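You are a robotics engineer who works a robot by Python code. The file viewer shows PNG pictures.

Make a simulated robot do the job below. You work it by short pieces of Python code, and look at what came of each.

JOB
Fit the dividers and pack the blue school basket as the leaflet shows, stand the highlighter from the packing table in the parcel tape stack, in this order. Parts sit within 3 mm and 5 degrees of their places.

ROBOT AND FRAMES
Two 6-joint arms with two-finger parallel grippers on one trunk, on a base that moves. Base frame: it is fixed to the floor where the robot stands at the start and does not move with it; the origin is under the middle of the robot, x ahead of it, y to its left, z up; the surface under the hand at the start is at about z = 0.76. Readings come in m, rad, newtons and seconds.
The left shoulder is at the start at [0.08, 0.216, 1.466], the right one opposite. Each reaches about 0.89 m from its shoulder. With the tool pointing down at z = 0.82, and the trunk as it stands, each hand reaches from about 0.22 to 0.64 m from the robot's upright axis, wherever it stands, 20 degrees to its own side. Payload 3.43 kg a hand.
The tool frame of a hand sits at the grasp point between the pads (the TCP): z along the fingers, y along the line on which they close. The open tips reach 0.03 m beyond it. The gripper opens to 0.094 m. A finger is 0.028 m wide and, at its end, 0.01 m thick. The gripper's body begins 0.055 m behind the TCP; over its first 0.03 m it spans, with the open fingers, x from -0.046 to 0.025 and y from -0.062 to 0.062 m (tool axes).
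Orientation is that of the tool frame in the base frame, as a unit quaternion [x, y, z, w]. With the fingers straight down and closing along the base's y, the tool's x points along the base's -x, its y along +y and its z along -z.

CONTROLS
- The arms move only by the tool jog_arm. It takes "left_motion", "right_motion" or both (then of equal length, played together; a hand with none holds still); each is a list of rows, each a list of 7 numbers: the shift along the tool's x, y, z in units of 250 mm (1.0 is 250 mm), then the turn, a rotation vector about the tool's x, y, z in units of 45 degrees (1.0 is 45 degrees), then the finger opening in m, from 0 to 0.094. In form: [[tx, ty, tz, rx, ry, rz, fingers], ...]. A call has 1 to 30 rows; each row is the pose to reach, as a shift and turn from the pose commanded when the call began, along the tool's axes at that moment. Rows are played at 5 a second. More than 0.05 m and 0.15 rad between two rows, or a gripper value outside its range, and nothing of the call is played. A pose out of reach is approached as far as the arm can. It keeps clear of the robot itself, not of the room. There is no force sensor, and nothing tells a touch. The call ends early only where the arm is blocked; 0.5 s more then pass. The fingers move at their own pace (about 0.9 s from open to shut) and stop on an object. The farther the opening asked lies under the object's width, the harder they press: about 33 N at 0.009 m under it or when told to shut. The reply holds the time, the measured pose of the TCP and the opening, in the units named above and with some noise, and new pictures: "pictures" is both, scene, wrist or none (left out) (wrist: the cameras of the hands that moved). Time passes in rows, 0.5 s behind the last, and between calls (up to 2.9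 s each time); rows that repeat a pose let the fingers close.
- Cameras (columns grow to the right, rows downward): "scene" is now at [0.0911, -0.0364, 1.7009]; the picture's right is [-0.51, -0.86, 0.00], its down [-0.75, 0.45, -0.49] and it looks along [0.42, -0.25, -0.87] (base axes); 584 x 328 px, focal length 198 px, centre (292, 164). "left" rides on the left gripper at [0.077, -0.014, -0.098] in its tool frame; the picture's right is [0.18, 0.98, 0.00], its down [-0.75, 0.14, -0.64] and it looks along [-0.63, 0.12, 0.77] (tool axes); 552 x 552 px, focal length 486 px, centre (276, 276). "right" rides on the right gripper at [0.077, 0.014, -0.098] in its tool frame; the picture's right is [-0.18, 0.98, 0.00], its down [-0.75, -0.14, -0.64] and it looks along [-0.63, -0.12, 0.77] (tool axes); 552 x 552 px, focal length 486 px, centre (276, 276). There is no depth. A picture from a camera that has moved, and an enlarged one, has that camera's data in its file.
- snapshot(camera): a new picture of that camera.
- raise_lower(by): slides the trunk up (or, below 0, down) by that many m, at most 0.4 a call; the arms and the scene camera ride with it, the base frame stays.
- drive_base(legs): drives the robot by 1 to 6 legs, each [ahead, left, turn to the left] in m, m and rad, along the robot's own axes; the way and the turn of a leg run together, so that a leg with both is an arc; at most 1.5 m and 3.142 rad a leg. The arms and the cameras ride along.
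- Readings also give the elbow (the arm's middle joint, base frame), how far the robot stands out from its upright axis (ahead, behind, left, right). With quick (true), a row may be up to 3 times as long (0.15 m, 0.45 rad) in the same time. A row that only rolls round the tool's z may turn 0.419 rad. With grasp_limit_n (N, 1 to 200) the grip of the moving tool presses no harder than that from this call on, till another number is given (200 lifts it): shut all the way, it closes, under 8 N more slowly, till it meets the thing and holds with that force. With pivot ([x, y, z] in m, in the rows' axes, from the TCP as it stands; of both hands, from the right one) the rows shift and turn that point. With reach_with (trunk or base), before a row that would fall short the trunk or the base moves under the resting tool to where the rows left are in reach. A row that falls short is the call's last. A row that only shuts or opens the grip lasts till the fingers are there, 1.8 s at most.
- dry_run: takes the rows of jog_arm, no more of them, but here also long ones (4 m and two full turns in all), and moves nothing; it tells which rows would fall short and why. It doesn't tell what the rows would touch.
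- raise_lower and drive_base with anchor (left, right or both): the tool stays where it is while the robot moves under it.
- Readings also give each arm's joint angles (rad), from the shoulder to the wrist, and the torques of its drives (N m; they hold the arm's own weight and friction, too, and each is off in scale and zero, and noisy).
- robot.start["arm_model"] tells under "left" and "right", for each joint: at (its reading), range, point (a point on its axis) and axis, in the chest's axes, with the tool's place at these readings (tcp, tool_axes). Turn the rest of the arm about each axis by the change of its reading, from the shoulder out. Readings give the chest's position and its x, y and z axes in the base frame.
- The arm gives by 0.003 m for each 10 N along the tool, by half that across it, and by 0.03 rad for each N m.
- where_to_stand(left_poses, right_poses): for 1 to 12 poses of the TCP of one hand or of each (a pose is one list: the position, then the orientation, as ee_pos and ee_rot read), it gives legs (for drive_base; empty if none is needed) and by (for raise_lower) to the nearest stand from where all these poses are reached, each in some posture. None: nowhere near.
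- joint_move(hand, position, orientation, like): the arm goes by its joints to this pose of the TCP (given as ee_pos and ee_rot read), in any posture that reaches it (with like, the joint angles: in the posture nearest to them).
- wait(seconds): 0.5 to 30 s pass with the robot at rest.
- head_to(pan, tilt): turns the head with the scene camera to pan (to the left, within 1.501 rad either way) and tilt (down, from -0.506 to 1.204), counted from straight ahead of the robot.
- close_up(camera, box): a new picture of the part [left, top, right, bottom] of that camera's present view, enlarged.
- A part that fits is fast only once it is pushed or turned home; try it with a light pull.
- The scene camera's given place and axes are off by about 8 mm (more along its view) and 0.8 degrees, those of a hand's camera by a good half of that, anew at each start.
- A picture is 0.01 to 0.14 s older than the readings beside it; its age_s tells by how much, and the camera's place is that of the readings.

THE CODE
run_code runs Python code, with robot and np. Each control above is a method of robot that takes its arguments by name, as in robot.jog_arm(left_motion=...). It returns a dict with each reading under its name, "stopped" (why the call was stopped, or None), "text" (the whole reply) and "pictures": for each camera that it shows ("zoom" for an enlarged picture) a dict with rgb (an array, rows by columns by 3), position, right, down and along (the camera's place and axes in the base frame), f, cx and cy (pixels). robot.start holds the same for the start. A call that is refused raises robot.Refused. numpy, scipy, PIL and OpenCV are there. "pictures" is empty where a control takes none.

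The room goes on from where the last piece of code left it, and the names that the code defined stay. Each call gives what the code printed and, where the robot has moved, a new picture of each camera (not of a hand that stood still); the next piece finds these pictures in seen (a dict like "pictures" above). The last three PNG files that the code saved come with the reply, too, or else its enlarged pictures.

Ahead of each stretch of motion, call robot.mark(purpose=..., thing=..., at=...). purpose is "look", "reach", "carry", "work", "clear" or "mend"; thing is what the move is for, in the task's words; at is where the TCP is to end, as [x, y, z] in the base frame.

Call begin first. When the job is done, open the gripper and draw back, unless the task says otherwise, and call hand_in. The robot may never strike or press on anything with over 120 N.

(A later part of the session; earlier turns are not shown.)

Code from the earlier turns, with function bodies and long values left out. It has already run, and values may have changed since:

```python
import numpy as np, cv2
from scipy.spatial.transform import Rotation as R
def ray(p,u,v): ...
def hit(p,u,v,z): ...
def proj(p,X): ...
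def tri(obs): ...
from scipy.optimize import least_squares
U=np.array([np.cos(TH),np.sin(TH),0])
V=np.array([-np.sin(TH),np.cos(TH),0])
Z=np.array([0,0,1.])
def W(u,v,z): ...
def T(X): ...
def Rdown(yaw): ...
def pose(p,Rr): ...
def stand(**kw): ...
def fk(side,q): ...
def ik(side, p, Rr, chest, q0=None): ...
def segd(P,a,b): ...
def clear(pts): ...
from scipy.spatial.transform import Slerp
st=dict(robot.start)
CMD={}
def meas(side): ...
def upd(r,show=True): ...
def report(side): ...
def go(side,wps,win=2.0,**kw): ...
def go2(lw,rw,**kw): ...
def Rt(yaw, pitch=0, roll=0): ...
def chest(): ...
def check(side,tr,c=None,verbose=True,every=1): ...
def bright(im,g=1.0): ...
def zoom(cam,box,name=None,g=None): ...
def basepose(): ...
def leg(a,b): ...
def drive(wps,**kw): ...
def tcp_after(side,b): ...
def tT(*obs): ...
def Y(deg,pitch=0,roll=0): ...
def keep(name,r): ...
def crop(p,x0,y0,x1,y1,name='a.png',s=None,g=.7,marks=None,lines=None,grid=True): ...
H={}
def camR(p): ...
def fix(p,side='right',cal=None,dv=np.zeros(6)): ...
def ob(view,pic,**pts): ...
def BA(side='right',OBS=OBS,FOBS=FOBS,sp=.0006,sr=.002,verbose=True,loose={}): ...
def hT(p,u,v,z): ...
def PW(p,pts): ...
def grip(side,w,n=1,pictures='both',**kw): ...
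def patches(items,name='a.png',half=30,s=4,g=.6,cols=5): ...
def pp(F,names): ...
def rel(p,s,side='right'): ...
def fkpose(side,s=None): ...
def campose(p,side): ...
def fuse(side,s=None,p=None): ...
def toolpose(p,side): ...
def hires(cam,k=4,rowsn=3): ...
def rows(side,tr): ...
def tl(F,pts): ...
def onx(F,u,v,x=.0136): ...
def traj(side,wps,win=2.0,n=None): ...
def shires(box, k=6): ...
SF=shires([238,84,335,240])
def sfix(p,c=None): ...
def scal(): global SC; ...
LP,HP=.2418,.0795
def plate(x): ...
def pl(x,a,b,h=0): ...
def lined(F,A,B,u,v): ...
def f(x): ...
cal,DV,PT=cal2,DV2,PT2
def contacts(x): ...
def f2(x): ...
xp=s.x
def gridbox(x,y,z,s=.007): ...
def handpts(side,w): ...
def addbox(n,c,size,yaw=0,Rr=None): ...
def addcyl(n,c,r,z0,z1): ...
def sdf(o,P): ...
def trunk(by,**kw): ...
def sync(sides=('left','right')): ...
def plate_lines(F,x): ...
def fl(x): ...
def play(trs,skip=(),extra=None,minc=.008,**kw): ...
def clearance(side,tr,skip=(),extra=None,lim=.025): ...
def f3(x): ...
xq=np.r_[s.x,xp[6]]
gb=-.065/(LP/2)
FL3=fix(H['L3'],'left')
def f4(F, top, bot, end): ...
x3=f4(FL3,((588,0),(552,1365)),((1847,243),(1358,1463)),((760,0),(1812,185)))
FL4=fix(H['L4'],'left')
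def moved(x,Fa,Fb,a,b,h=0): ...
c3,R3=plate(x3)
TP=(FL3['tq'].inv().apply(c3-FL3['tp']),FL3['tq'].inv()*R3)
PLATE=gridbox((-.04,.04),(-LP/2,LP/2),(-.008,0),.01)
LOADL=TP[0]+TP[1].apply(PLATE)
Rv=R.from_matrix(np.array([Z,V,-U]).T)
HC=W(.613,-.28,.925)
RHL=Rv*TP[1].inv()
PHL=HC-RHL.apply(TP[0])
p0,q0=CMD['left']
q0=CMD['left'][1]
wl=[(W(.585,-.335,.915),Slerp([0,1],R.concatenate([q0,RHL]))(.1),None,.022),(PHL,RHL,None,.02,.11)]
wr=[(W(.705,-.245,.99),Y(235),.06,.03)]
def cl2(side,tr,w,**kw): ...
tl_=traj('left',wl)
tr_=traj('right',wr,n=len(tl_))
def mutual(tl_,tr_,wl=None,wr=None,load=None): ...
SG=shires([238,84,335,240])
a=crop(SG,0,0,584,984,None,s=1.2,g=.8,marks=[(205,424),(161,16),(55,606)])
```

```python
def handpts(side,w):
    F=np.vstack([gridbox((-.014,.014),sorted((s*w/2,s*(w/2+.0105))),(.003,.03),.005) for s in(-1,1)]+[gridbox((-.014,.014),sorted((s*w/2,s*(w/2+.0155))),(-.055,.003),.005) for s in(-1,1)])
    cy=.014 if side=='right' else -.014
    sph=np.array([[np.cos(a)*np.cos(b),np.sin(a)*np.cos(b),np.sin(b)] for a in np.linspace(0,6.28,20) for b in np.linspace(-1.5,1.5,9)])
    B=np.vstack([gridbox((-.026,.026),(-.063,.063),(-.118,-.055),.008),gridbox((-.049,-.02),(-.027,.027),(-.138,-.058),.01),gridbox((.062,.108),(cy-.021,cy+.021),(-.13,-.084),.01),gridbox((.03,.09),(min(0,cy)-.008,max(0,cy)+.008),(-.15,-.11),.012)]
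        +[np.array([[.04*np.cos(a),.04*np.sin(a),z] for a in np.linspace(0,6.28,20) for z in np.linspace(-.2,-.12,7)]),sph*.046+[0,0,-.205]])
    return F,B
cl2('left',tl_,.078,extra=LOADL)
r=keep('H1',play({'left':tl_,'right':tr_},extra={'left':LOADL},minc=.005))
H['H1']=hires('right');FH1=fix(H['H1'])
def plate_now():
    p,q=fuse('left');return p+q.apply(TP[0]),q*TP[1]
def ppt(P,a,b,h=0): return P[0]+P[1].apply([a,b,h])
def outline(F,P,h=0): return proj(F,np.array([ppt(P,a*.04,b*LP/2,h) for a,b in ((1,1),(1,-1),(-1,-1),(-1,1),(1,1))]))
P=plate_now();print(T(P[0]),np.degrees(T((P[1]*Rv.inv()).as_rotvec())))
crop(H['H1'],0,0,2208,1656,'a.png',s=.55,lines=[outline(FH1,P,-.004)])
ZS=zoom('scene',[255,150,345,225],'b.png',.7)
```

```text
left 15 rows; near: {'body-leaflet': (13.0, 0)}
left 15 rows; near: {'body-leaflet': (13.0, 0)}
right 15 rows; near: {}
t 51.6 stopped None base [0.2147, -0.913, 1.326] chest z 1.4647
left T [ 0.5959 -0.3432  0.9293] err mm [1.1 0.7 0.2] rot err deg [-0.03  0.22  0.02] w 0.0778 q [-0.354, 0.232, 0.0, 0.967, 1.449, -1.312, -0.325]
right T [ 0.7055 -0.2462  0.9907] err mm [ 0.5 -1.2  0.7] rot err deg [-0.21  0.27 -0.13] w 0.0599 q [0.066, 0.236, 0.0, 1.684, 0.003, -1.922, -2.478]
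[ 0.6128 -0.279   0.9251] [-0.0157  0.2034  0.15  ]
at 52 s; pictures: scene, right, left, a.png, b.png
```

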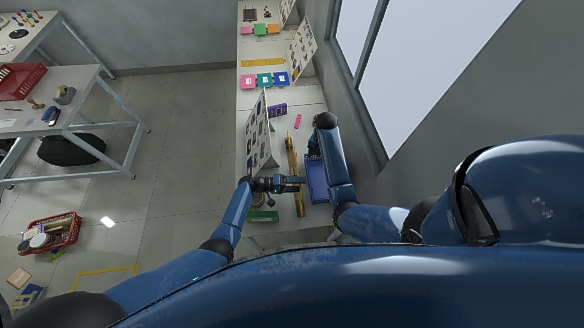

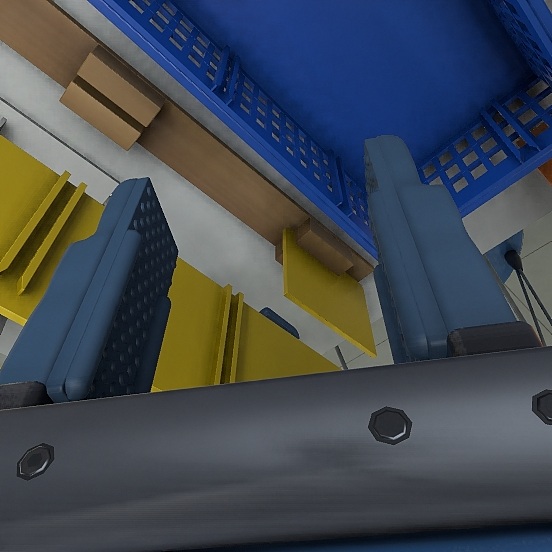

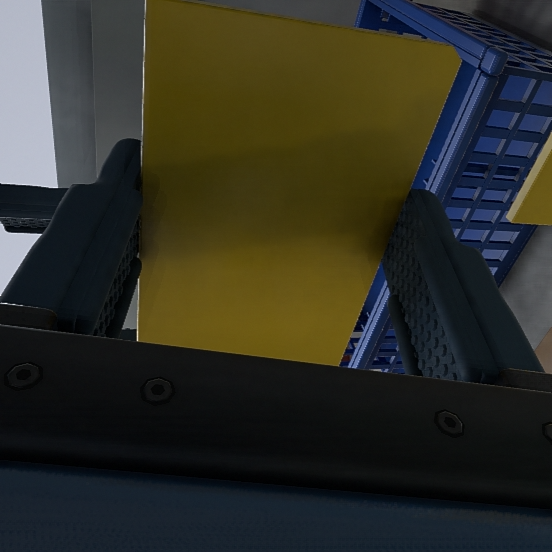

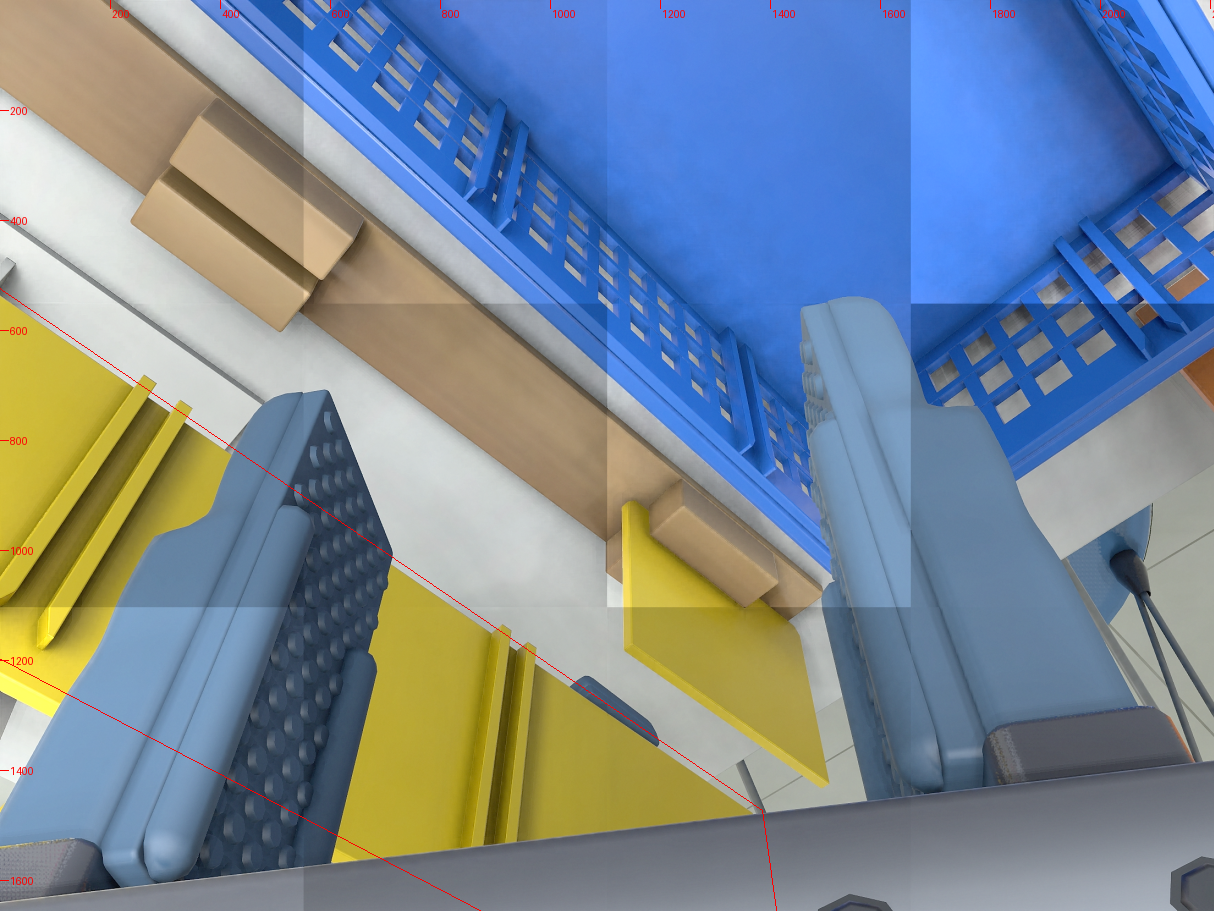

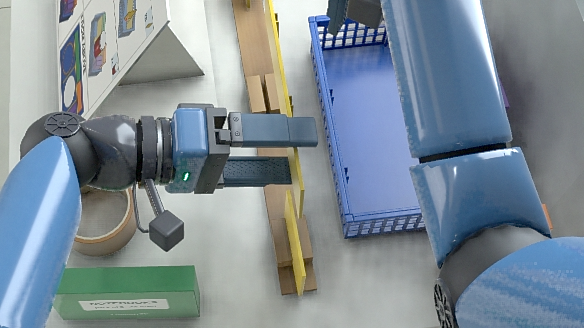

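```python
robot.mark(purpose='mend',thing='long divider',at=[float(x) for x in W(.614,-.254,.953)])
tr_=traj('right',[(W(.66,-.25,1.005),Y(255),.032,.025),(W(.614,-.254,1.005),Y(270.1),None,.025)])
mutual([(*CMD['left'],0)]*len(tr_),tr_,.078,load=LOADL)
r=keep('H2',play({'right':tr_}))
H['H2']=hires('right');FH2=fix(H['H2']);P=plate_now()
RIBS={}
for nm,yc in (('A',-.0242),('B',.0742)):
    for sg in (1,-1):
        RIBS[nm+'%+d tip'%sg]=(.032,yc+sg*.0052,-.0078);RIBS[nm+'%+d wall'%sg]=(.032,yc+sg*.0052,-.004);RIBS[nm+'%+d bot'%sg]=(-.04,yc+sg*.0042,-.0078)
crop(H['H2'],300,0,1900,1600,'a.png',s=.65,lines=[outline(FH2,P,-.004)[:2],outline(FH2,P,0)[:2]] if False else [proj(FH2,np.array([ppt(P,.04,b,h) for b in (.1,-.12)])) for h in (0,-.004)],marks=[proj(FH2,ppt(P,*q)) for q in RIBS.values()])
```

```text
hands apart mm [50. 38. 24. 10. 10. 13. 14.]
right 7 rows; near: {}
t 53.4 stopped None base [0.2147, -0.913, 1.326] chest z 1.4647
right T [ 0.6127 -0.2544  1.0063] err mm [-1.3 -0.4  1.3] rot err deg [ 0.    0.   -0.08] w 0.0318 q [-0.148, 0.26, 0.0, 1.7, 0.0, -1.96, -2.876]
at 53 s; pictures: scene, right, a.png
```

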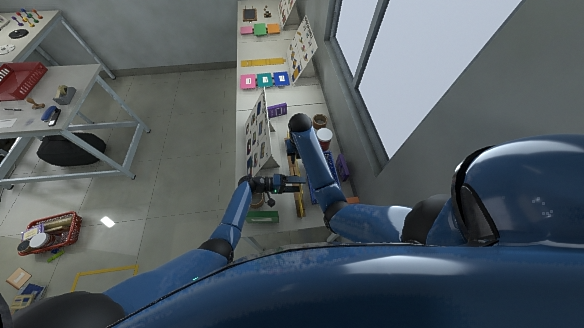

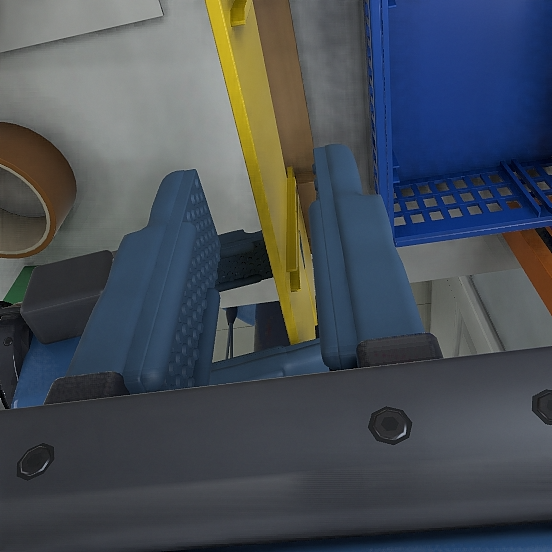

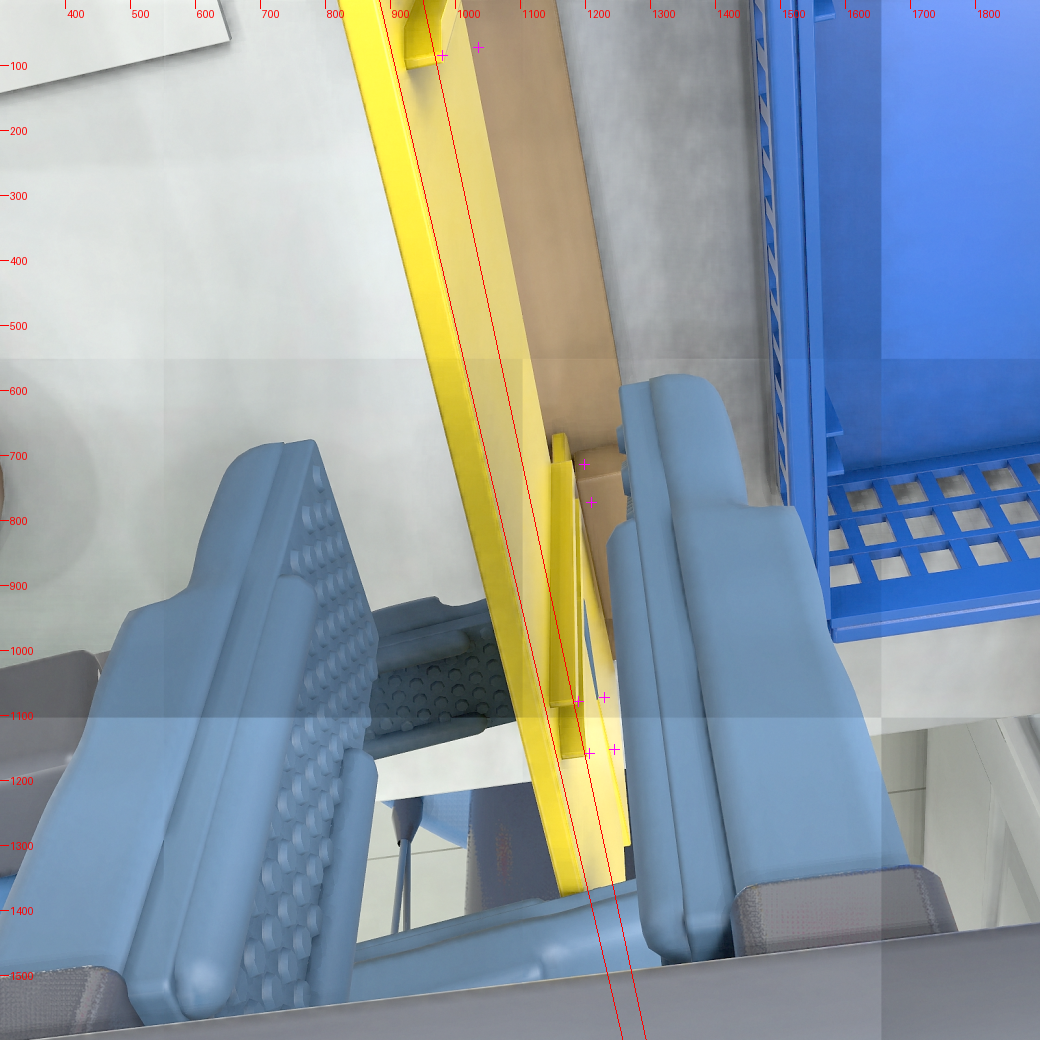

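```python
g2={'A+1 tip':(1187,1080),'A+1 wall':(1147,1085),'A-1 tip':(1200,1160),'A-1 wall':(1163,1165),'B-1 tip':(975,95),'B-1 wall':(923,103),'A+1 bot':(1180,710)}
g1={'B+1 bot':(273,689),'B-1 bot':(338,735),'B-1 tip':(75,1160),'B-1 wall':(80,1178),'A+1 bot':(919,1142),'A-1 bot':(966,1174)}
patches([(k,H['H2'],*q) for k,q in g2.items()]+[(k,H['H1'],*q) for k,q in g1.items()]+[('e',H['H2'],*q) for q in ((822,0),(1160,1370),(1000,720))]+[('e',H['H1'],*q) for q in ((0,540),(1350,1466),(90,1298),(0,1225))],'a.png')
```

```text
at 53 s; pictures: a.png
```

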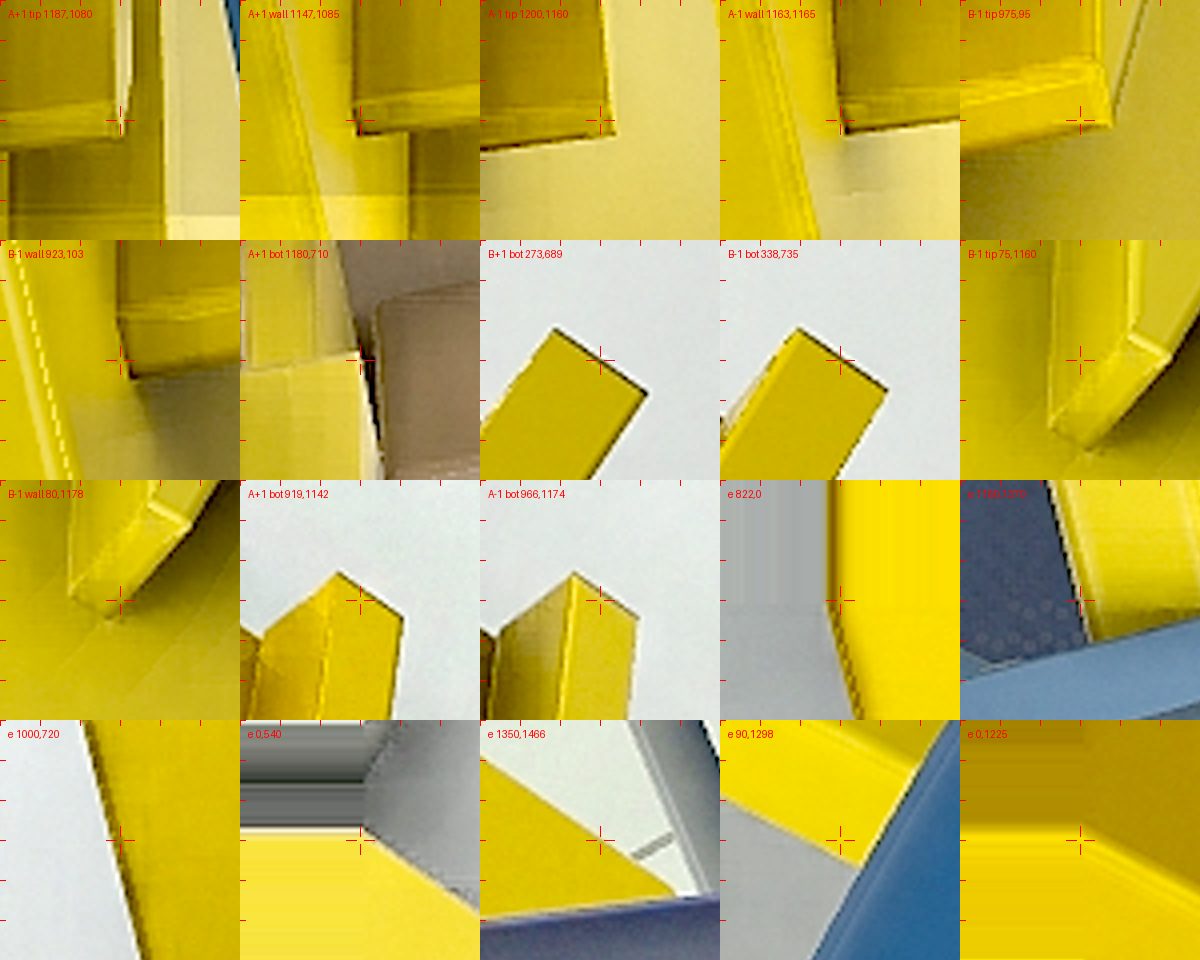

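```python
g2={'A+1 tip':(1186.5,1079.5),'A+1 wall':(1146,1084.3),'A-1 tip':(1203,1159),'A-1 wall':(1163.5,1163.8),'B-1 tip':(981.5,88.3),'B-1 wall':(924.5,100)}
g1={'B+1 bot':(273.3,689),'B-1 bot':(339,735),'B-1 tip':(92.5,1156.5),'B-1 wall':(72.5,1179.3),'A+1 bot':(921.5,1140.8),'A-1 bot':(967.3,1173)}
def fitplate(P0,pts,lines,prior=(.01,.05)):
    def mk(x): return P0[0]+x[:3],R.from_rotvec(x[3:6])*P0[1]
    def g(x):
        P=mk(x);r=[]
        for F,d in pts:
            for k,q in d.items(): r+=list((proj(F,ppt(P,*RIBS[k]))-q)/3)
        for F,a,b,q in lines: r.append(lined(F,ppt(P,*a),ppt(P,*b),*q)/3)
        return np.r_[r,x[:3]/prior[0],x[3:6]/prior[1]]
    s=least_squares(g,np.zeros(6),x_scale=.001);print('res',np.round(s.fun[:-6]*3,1));return mk(s.x)
topP=((.04,.1,0),(.04,-.1,0));topR=((.04,.1,-.004),(.04,-.1,-.004));botR=((-.04,.1,-.004),(-.04,-.1,-.004))
PH=fitplate(P,[(FH2,g2),(FH1,g1)],[(FH2,*topP,(819,0)),(FH2,*topP,(1160,1370)),(FH2,*topP,(999,720)),(FH1,*botR,(0,536.5)),(FH1,*botR,(1350,1465.5)),(FH1,*topP,(90,1302)),(FH1,*topR,(0,1223))])
print(T(PH[0]),np.degrees(T((PH[1]*Rv.inv()).as_rotvec())),'top at grasp',T(ppt(PH,.04,.025,-.002)),'tcp',T(FH2['tp']),np.degrees(T((FH2['tq']*Y(270).inv()).as_rotvec())))
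```

```text
res [-0.4  2.   1.2  2.3 -0.3  2.2  1.6  2.1 -1.8  4.2  1.   3.5 -1.7 -0.4
 -2.4 -1.  -3.9 -4.1 -2.7 -5.  -2.2 -0.3 -2.3 -0.6 -0.8  0.5 -0.9  2.7
  1.1  1.5  2.2]
[ 0.6095 -0.2798  0.924 ] [-0.3581 -1.3216 -0.0254] top at grasp [ 0.6106 -0.2546  0.9638] tcp [ 0.6131 -0.2542  1.0057] [-0.0058  0.0049 -0.1051]
at 53 s; pictures: none, as the robot has not moved
```

```python
dR=PH[1]*Rv.inv();RR=dR*Y(270.05);PR=ppt(PH,.04-.012,.025,-.002)+W(.0005,0,0)
tr_=traj('right',[(PR+RR.apply([0,0,-.045]),RR,None,.015),(PR,RR,None,.016)])
mutual([(*CMD['left'],0)]*len(tr_),tr_,.078)
r=keep('H3',play({'right':tr_+[(PR,RR,0.)]*2},grasp_limit_n=20))
H['H3']=hires('right');FH3=fix(H['H3']);report('left')
print(st['right_joint torques'],st['left_joint torques'])
crop(H['H3'],300,0,1900,1600,'a.png',s=.65,lines=[proj(FH3,np.array([ppt(PH,.04,b,h) for b in (.09,.035)])) for h in (0,-.004)],marks=[proj(FH3,ppt(PH,*q)) for q in RIBS.values()])
ZS=zoom('scene',[262,145,330,205],'b.png',.7)
```

```text
hands apart mm [48. 47. 43. 37. 33. 32.]
right 8 rows; near: {}
t 56.5 stopped None base [0.2147, -0.913, 1.326] chest z 1.4647
right T [ 0.6109 -0.2552  0.9528] err mm [-0.5 -0.6  1. ] rot err deg [-0.01  0.18  0.15] w 0.0078 q [-0.162, 0.241, 0.0, 1.557, -0.019, -1.808, -2.869]
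left T [ 0.5958 -0.3436  0.9291] err mm [ 1.   0.3 -0. ] rot err deg [ 0.07  0.24 -0.1 ] w 0.0778 q [-0.354, 0.232, 0.0, 0.965, 1.447, -1.314, -0.326]
[0.48, 14.05, -0.19, 6.53, 0.06, 0.0, 0.05] [-0.88, 12.61, 0.39, 7.07, 1.22, -0.45, 0.2]
at 56 s; pictures: scene, right, a.png, b.png
```

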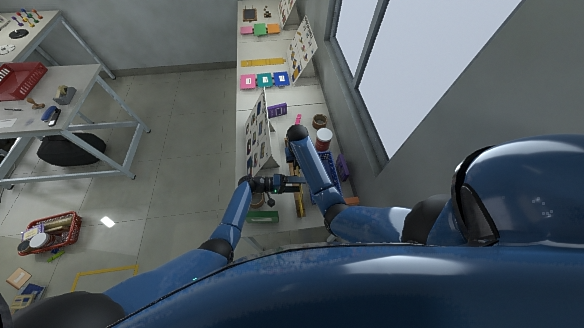

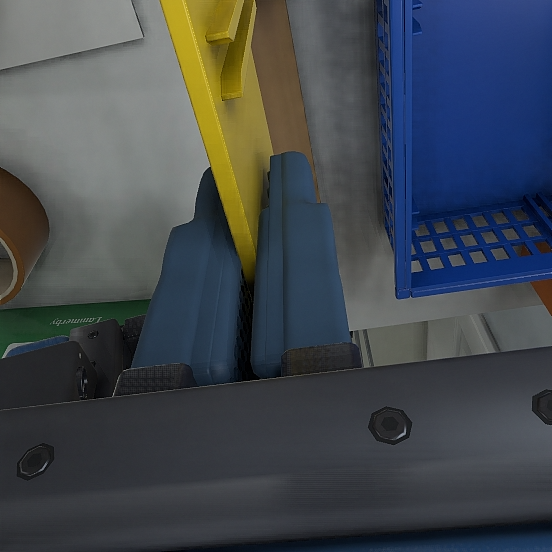

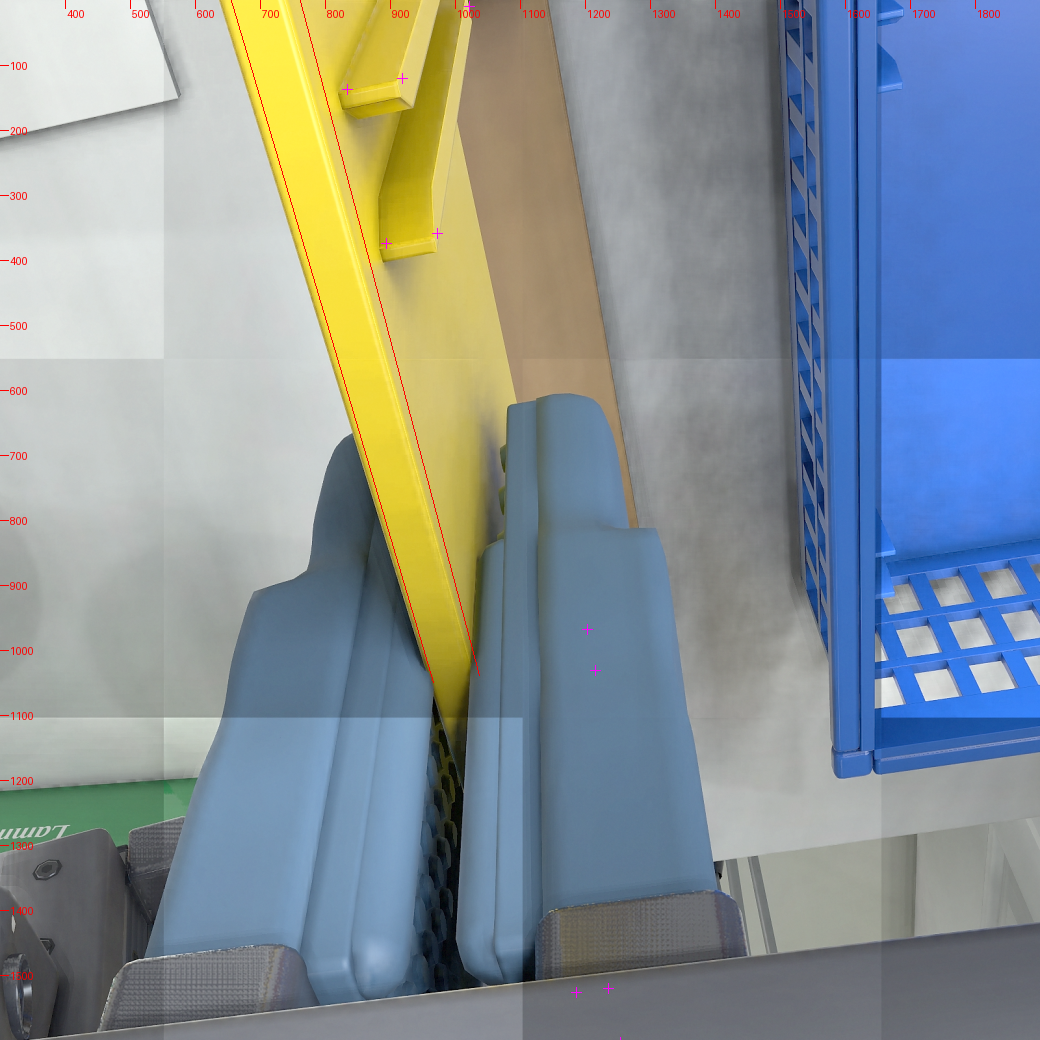

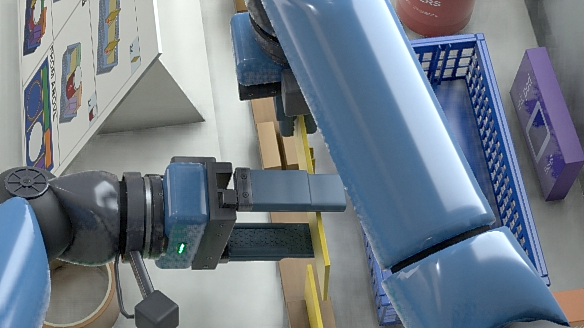

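```python
robot.mark(purpose='clear',thing='long divider',at=[float(x) for x in W(.33,-.45,1.03)])
r=keep('H4',play({'left':[(*CMD['left'],.094)]*2}))
report('right')
H['H4']=hires('right');FH4=fix(H['H4'])
patches([(k,H[n],*q) for n in ('H3','H4') for k,q in {'B+1 tip':(925,150),'B+1 wall':(828,160),'B-1 tip':(970,378),'B-1 wall':(888,392),'e':(640,0),'e2':(935,955)}.items()],'a.png',half=25,cols=6)
```

```text
left 2 rows; near: {'fing-shortA': (21.5, 0)}
t 57.2 stopped None base [0.2147, -0.913, 1.326] chest z 1.4647
left T [ 0.5959 -0.3431  0.9289] err mm [ 1.1  0.8 -0.2] rot err deg [ 0.07  0.24 -0.1 ] w 0.0941 q [-0.354, 0.234, 0.0, 0.963, 1.447, -1.314, -0.328]
right T [ 0.6109 -0.255   0.9528] err mm [-0.4 -0.3  1. ] rot err deg [ 0.02  0.02 -0.1 ] w 0.0078 q [-0.162, 0.241, 0.0, 1.557, -0.019, -1.808, -2.868]
at 57 s; pictures: scene, left, a.png
```

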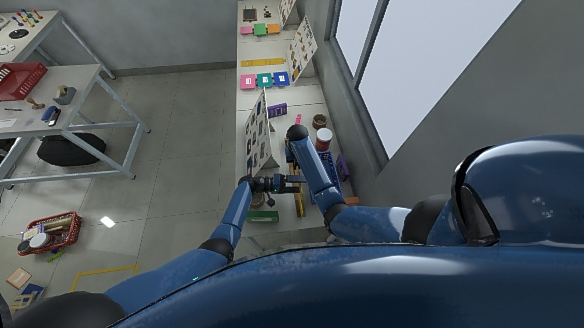

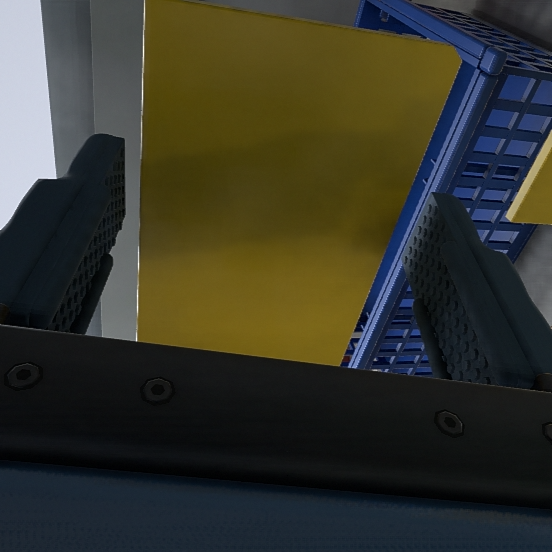

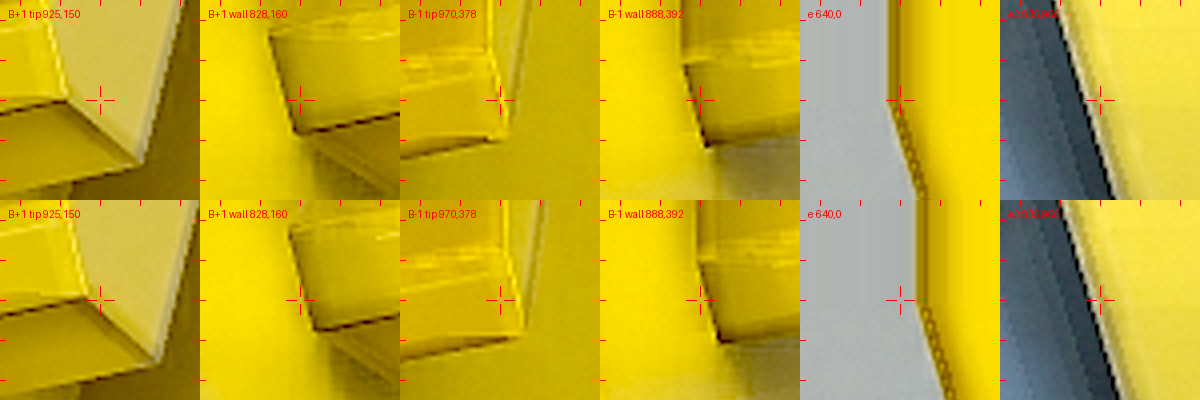

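```python
g4={'B+1 tip':(920.5,142),'B+1 wall':(828.5,155.5),'B-1 tip':(973.8,375.3),'B-1 wall':(890.3,392.3)}
FH4=fix(H['H4'])
P4_=fitplate(PH,[(FH4,g4)],[(FH4,*topP,(644,0)),(FH4,*topP,(933.3,955))],prior=(.0008,.003))
TR=(FH4['tq'].inv().apply(P4_[0]-FH4['tp']),FH4['tq'].inv()*P4_[1])
print('plate in tool',TR[0]*1000,TR[1].as_matrix().round(4))
print('top mid-plane at the pads',(TR[0]+TR[1].apply([.035,.025,-.002]))*1000)
print('prior', FH4['tq'].inv().apply(PH[0]-FH4['tp'])*1000)
names=['r1a','r1aw','r1b','r1bw','r2a','r2aw','r2b','r1abot','r2abot']
SL={'n1':W(.7676,-.3805,.8342),'n2':W(.7777,-.3807,.8342),'n1b':W(.7703,-.381,.7618),'n2b':W(.7757,-.381,.7618)}
patches(pp(FH1,names)+[(k,FH1,*proj(FH1,X)) for k,X in SL.items()]+[('FRtop',FH4,*proj(FH4,PT['FRtop'])),('foot',FH4,*proj(FH4,PT['foot']))],'a.png')
print([(n,np.round(proj(FH1,X),1)) for n,X in {**{k:PT[k] for k in names},**SL}.items()])
```

```text
res [-4.4 -2.4  3.   1.6 -2.8  1.5  1.9 -0.5  1.8  0.1]
plate in tool [-25.9977  -2.0783  28.0603] [[-0.0003  1.     -0.0011]
 [-0.002  -0.0011 -1.    ]
 [-1.     -0.0003  0.002 ]]
top mid-plane at the pads [-1.0045 -0.1765 -6.9501]
prior [-25.3943  -2.1144  28.7073]
[('r1a', array([865.4, 343.4])), ('r1aw', array([845.2, 365.2])), ('r1b', array([926.7, 400.7])), ('r1bw', array([906.8, 421.7])), ('r2a', array([1368.2,  809.5])), ('r2aw', array([1347.8,  826.1])), ('r2b', array([1411.8,  851.3])), ('r1abot', array([907.8, 180.3])), ('r2abot', array([1324.8,  594.2])), ('n1', array([2075.9,  633.4])), ('n2', array([2144.6,  586.1])), ('n1b', array([1928.6,  426.6])), ('n2b', array([1957.5,  403.7]))]
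at 57 s; pictures: a.png
```

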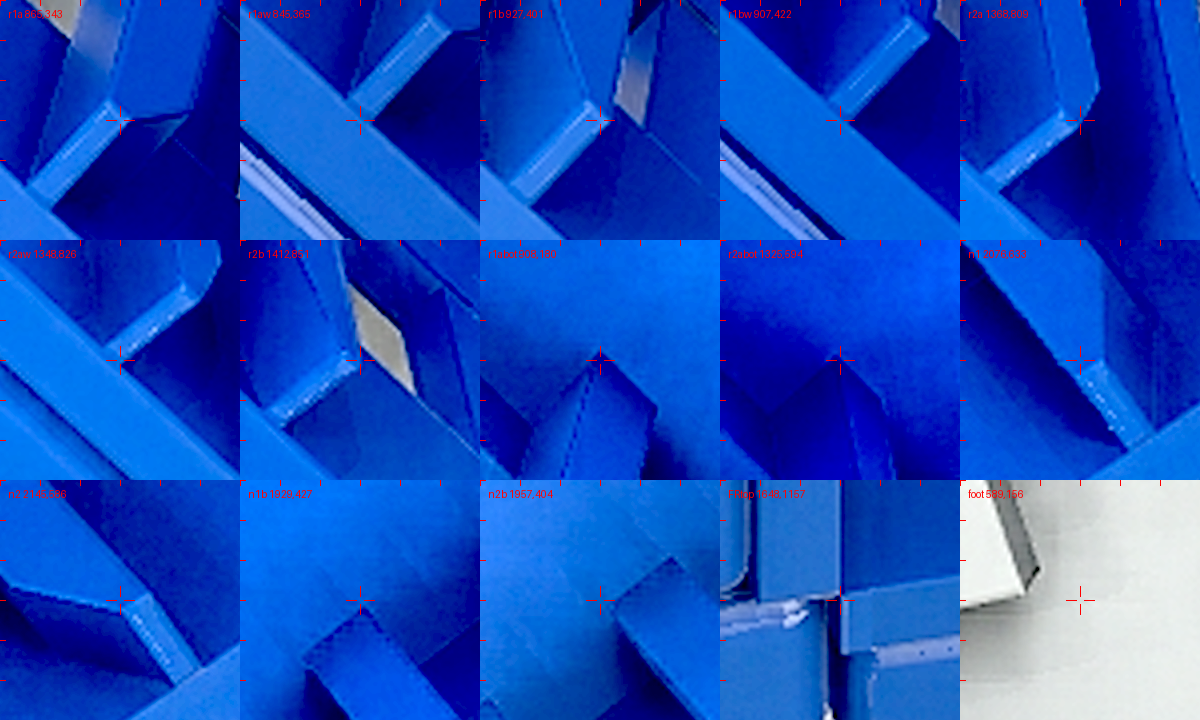

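```python
LOADR=TR[0]+TR[1].apply(PLATE)
Rs=R.from_euler('z',np.radians(-.25))*R.from_matrix(np.array([Z,-V,U]).T)
def tool_for(Pp,Rp_,TT): q=Rp_*TT[1].inv();return Pp-q.apply(TT[0]),q
PHOME,RS=tool_for(W(.7735+.002,-.2622,.7618+.04),Rs,TR);print(T(PHOME),np.degrees(T((RS*Y(90).inv()).as_rotvec())))
HOV=PHOME+Z*(.0724+.006)
p0,q0=CMD['left'];LREST=(W(.30,-.45,1.03),Y(92,22))
wl=[(p0+q0.apply([0,0,-.05]),None,None,.02),(W(.42,-.42,.99),Slerp([0,1],R.concatenate([q0,LREST[1]]))(.45),None,.04),(*LREST,None,.04)]
wr=[(W(.70,-.265,.962),Y(180),None,.03,.148),(HOV+Z*.025,RS,None,.03,.148),(HOV,None,None,.014)]
tl_=traj('left',wl);tr_=[(*CMD['right'],0.)]*3+traj('right',wr)
tl_+= [tl_[-1]]*(len(tr_)-len(tl_));print(len(tr_))
from scipy.spatial import cKDTree
print([round(cKDTree(p+q.apply(np.vstack(handpts('left',.094)))).query(p2+q2.apply(LOADR))[0].min()*1000) for (p,q,_),(p2,q2,_) in zip(tl_,tr_)])
robot.mark(purpose='carry',thing='long divider',at=[float(x) for x in PHOME])
r=keep('I',play({'left':tl_,'right':tr_},extra={'right':LOADR},minc=.004))
H['I']=hires('right');FI=fix(H['I'])
print('fused-cmd',T(FI['tp']-HOV)*1000,np.degrees(T((FI['tq']*RS.inv()).as_rotvec())))
PI=(FI['tp']+FI['tq'].apply(TR[0]),FI['tq']*TR[1])
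crop(H['I'],0,0,2208,1656,'a.png',s=.55,marks=list(proj(FI,np.array(list(PT.values()))))+[proj(FI,ppt(PI,*q)) for q in RIBS.values()])
ZS=zoom('scene',[290,135,360,215],'b.png',.8)
```

```text
[ 0.7732 -0.2882  0.8298] [ 0.0147 -0.114  -0.3155]
29
[6, 9, 18, 35, 48, 54, 64, 77, 94, 111, 132, 156, 184, 215, 245, 268, 288, 309, 333, 357, 381, 402, 417, 424, 424, 420, 419, 421, 421]
left 29 rows; near: {'fing-shortA': (23.6, 0)}
right 29 rows; near: {'load-bR': (5.8, 28), 'load-bL': (5.8, 28)}
t 63.3 stopped None base [0.2147, -0.913, 1.326] chest z 1.4647
left T [ 0.3006 -0.4496  1.0307] err mm [0.6 0.4 0.7] rot err deg [-0.32  0.16 -0.07] w 0.0941 q [-0.138, -0.38, 0.0, 2.405, -0.023, -1.648, 0.049]
right T [ 0.7726 -0.2886  0.9098] err mm [-0.7 -0.4  1.6] rot err deg [-0.27  0.15  0.24] w 0.0078 q [0.232, 0.098, 0.0, 1.606, 0.0, -1.709, -0.115]
fused-cmd [-0.4109  0.208   0.6897] [-0.2893  0.1115  0.2158]
at 63 s; pictures: scene, right, left, a.png, b.png
```

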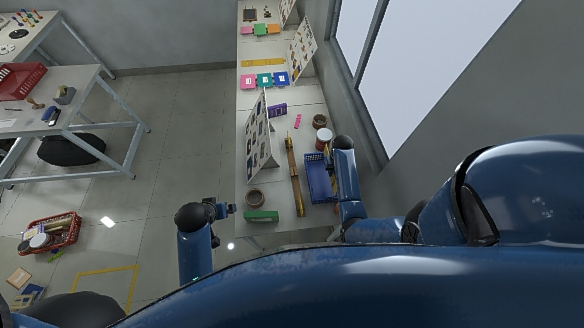

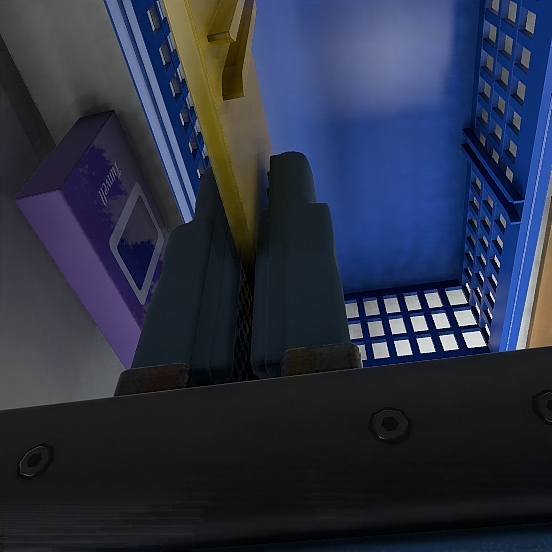

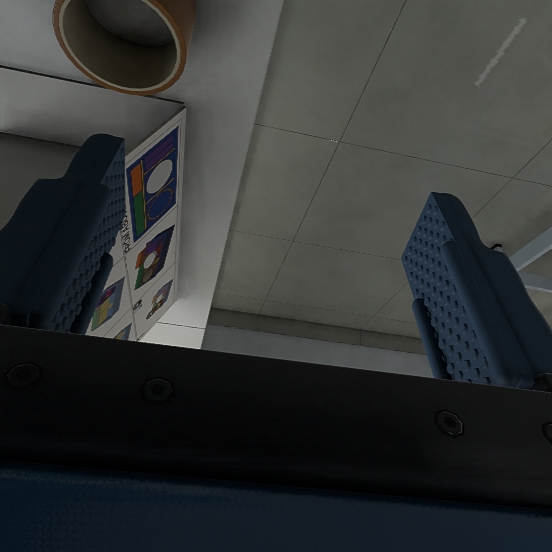

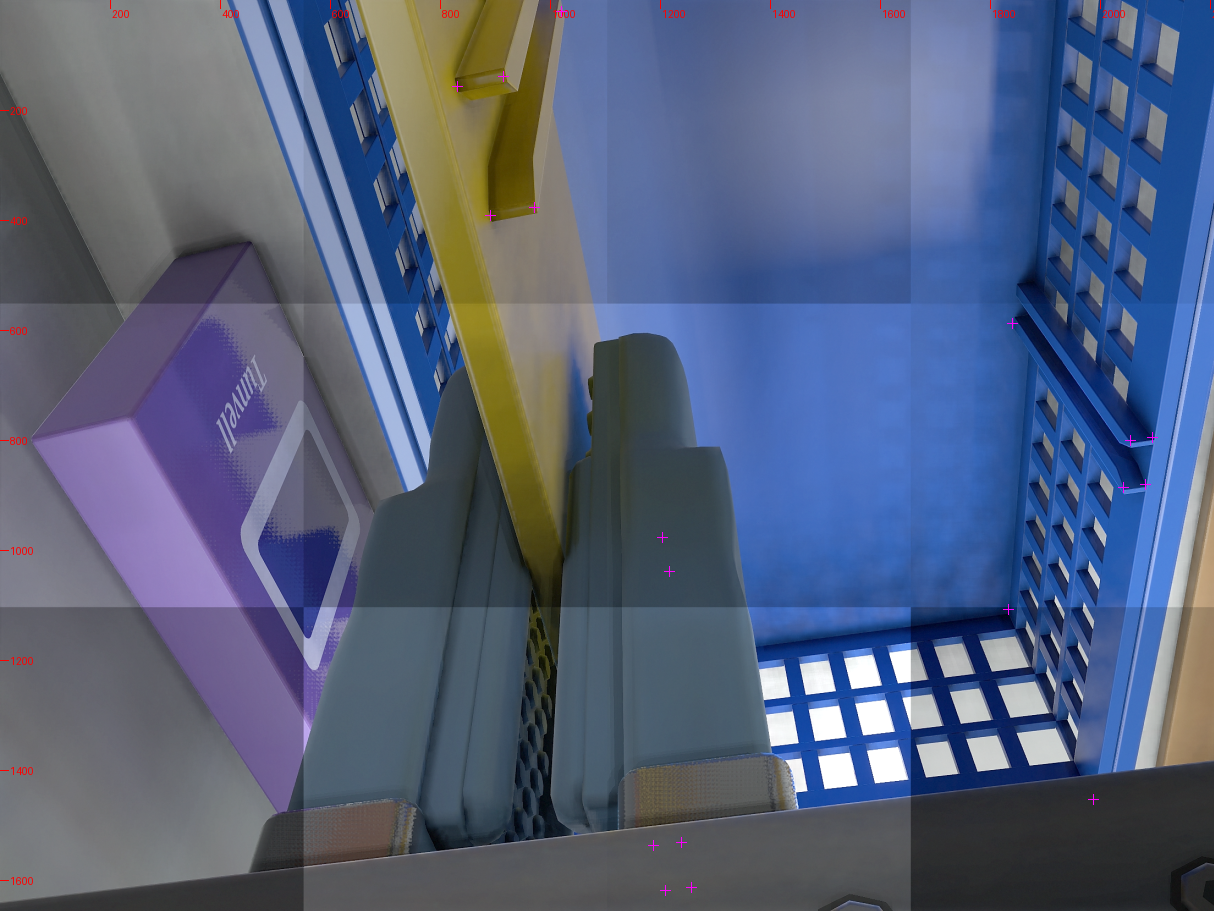

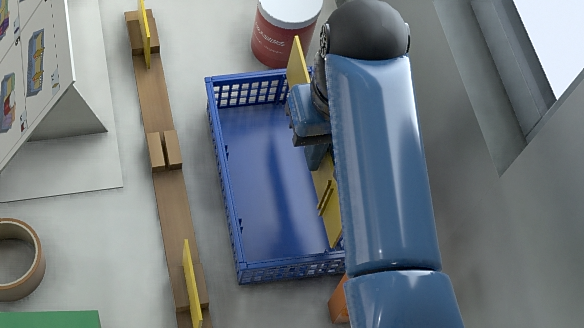

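```python
names=['r1a','r1aw','r1b','r1bw','r1abot','FLfl']
patches(pp(FI,names),'a.png',cols=6,half=25,g=.5)
print([(n,np.round(proj(FI,PT[n]),1)) for n in names])
def BL(pts): return np.array([W(*q) for q in pts])
crop(H['I'],350,0,950,950,'b.png',g=.6,lines=[proj(FI,BL([(.8053,-.36,.8342),(.8062,-.2,.8342)])),proj(FI,BL([(.8053,-.36,.7618),(.8062,-.2,.7618)]))])
crop(H['I'],1700,0,2208,1450,'c.png',g=.6,s=.8,lines=[proj(FI,BL([(.6751,-.3845,.8342),(.6764,-.14,.8342)])),proj(FI,BL([(.6751,-.3845,.7618),(.6764,-.14,.7618),(.75,-.1402,.7618)]))])
```

```text
[('r1a', array([2043. ,  885.8])), ('r1aw', array([2082.1,  880.9])), ('r1b', array([2055.9,  800.2])), ('r1bw', array([2096.2,  795.7])), ('r1abot', array([1840.9,  587.8])), ('FLfl', array([1833.8, 1108.9]))]
at 63 s; pictures: a.png, b.png, c.png
```

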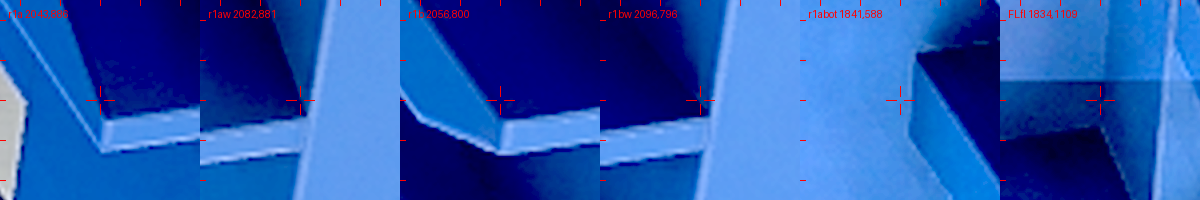

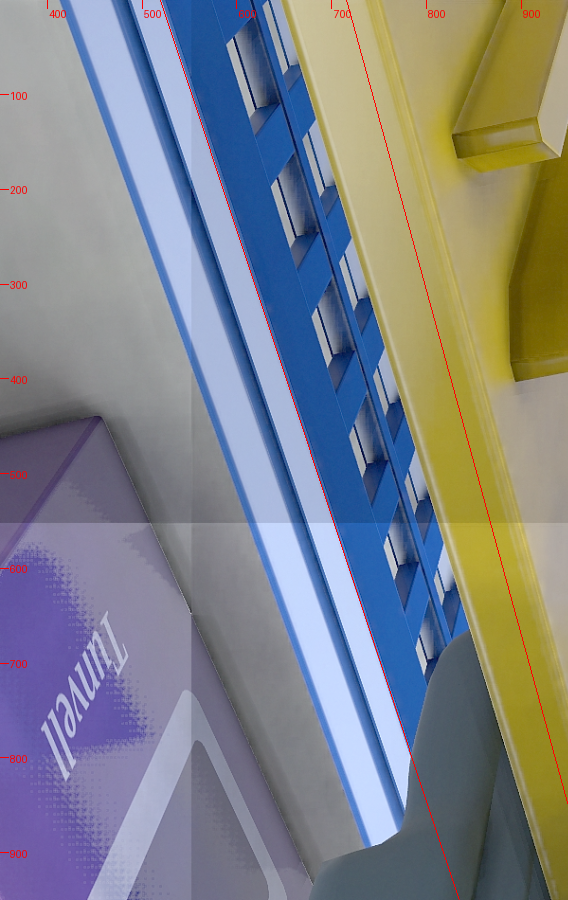

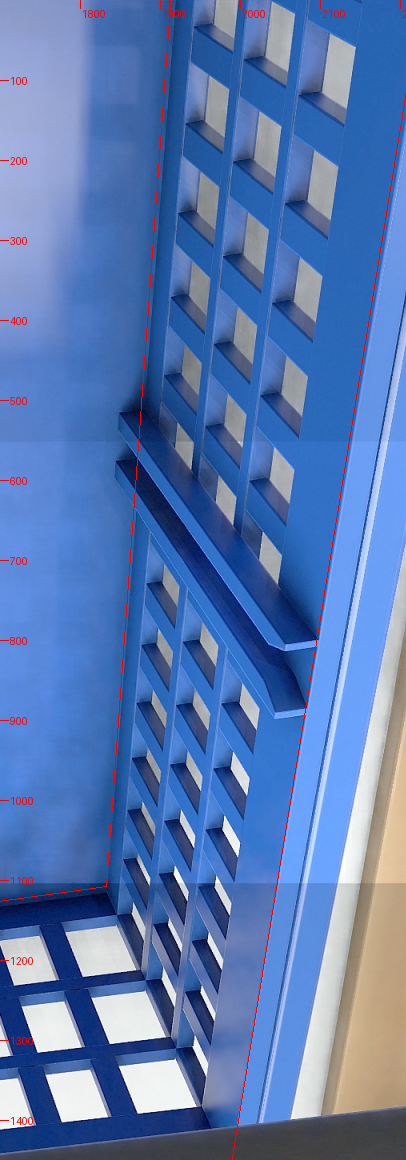

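```python
robot.mark(purpose='carry',thing='long divider',at=[float(x) for x in PHOME])
corr=W(.0003,.0008,0);RS2=R.from_rotvec(W(*np.radians([.23,-.08,-.17])))*RS
r=keep('J',go('right',[(HOV+corr-Z*.003,RS2,None,.004),(HOV+corr-Z*.028,None,None,.007)],minc=.002))
H['J']=hires('right');FJ=fix(H['J'])
print('fused-cmd',T(FJ['tp']-CMD['right'][0])*1000,np.degrees(T((FJ['tq']*RS.inv()).as_rotvec())),st['right_joint torques'])
PI=(FJ['tp']+FJ['tq'].apply(TR[0]),FJ['tq']*TR[1])
crop(H['J'],300,0,2208,1500,'a.png',s=.55,marks=list(proj(FJ,np.array(list(PT.values()))))+[proj(FJ,ppt(PI,*q)) for q in RIBS.values()])
ZS=zoom('scene',[295,145,350,210],'b.png',.7)
```

```text
right 7 rows; near: {}
t 64.9 stopped None base [0.2147, -0.913, 1.326] chest z 1.4647
right T [ 0.7744 -0.2878  0.8804] err mm [ 0.9 -0.4  0.2] rot err deg [-0.15  0.13 -0.07] w 0.0078 q [0.232, 0.096, 0.0, 1.52, 0.0, -1.614, -0.106]
fused-cmd [ 0.046  -0.3284  0.0741] [ 0.1028  0.0853 -0.2836] [0.16, 11.27, -0.19, 7.15, -0.01, 0.05, -0.02]
at 65 s; pictures: scene, right, a.png, b.png
```

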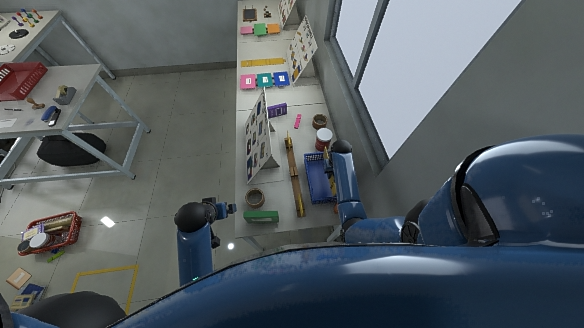

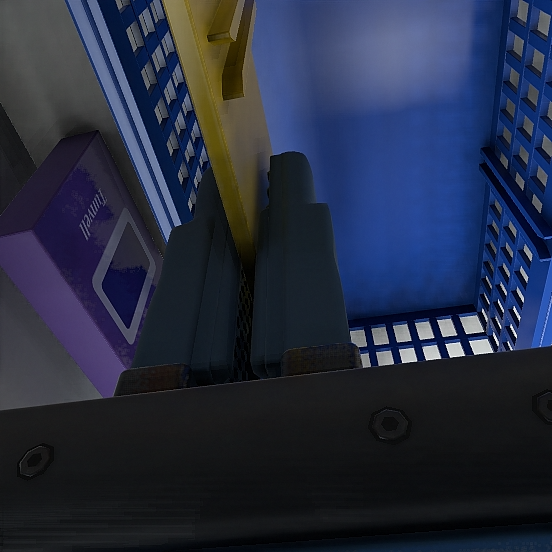

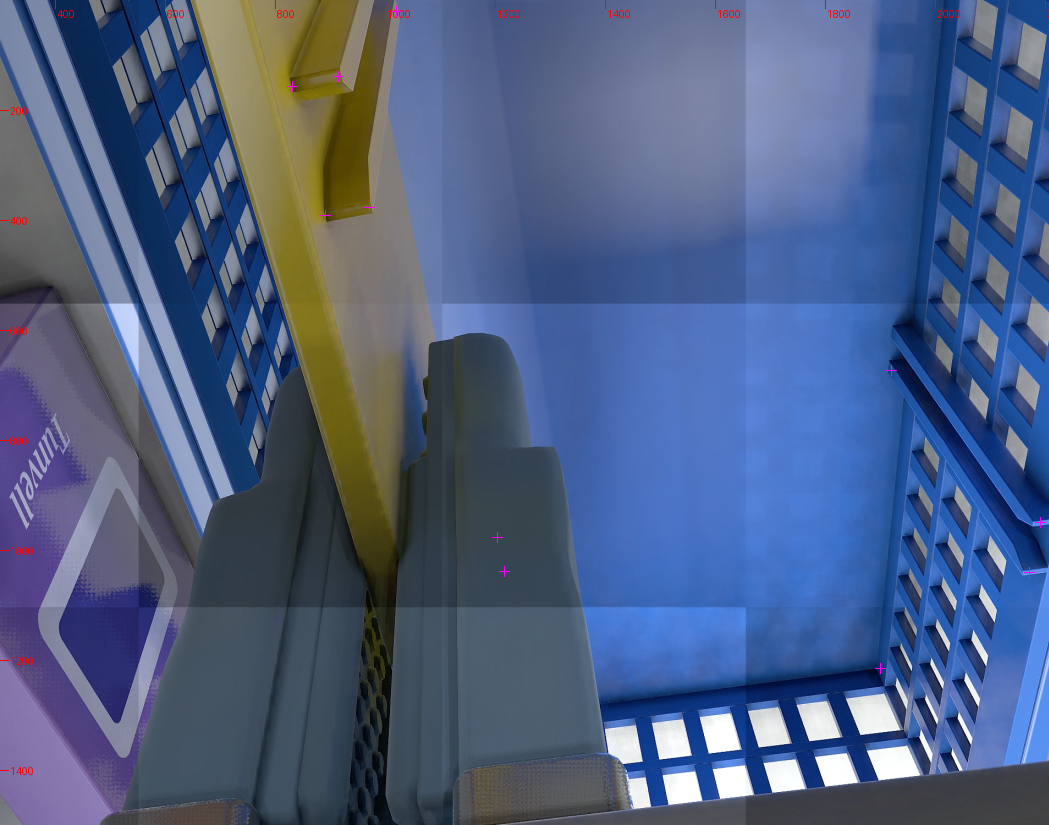

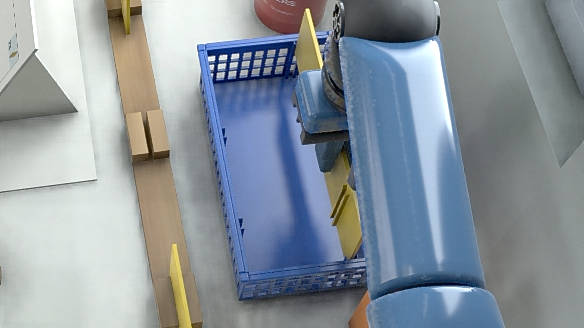

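```python
robot.mark(purpose='work',thing='long divider',at=[float(x) for x in PHOME])
RS3=R.from_rotvec(W(*np.radians([.15,-.08,-.05])))*RS
r=keep('K',go('right',[(PHOME+corr+Z*.008,RS3,None,.014),(PHOME+corr-Z*.004,None,None,.005)],minc=.002))
H['K']=hires('right');FK_=fix(H['K'])
print('fused-home',T(FK_['tp']-PHOME)*1000,np.degrees(T((FK_['tq']*RS.inv()).as_rotvec())),st['right_joint torques'])
PI=(FK_['tp']+FK_['tq'].apply(TR[0]),FK_['tq']*TR[1])
crop(H['K'],300,0,2208,1500,'a.png',s=.55,marks=list(proj(FK_,np.array(list(PT.values()))))+[proj(FK_,ppt(PI,*q)) for q in RIBS.values()])
ZS=zoom('scene',[295,145,350,210],'b.png',.7)
```

```text
right 8 rows; near: {'fing-bback': (15.4, 4)}
t 66.9 stopped None base [0.2147, -0.913, 1.326] chest z 1.4659
right T [ 0.773  -0.2877  0.8296] err mm [-0.5 -0.3  3.8] rot err deg [ 0.18  0.09 -0.12] w 0.0078 q [0.232, 0.122, 0.0, 1.325, 0.0, -1.443, -0.108]
fused-home [-0.3268  0.9872 -0.0925] [ 0.2582  0.0453 -0.2037] [-0.04, 8.34, -0.21, 5.09, 0.05, -0.04, 0.01]
at 67 s; pictures: scene, right, a.png, b.png
```

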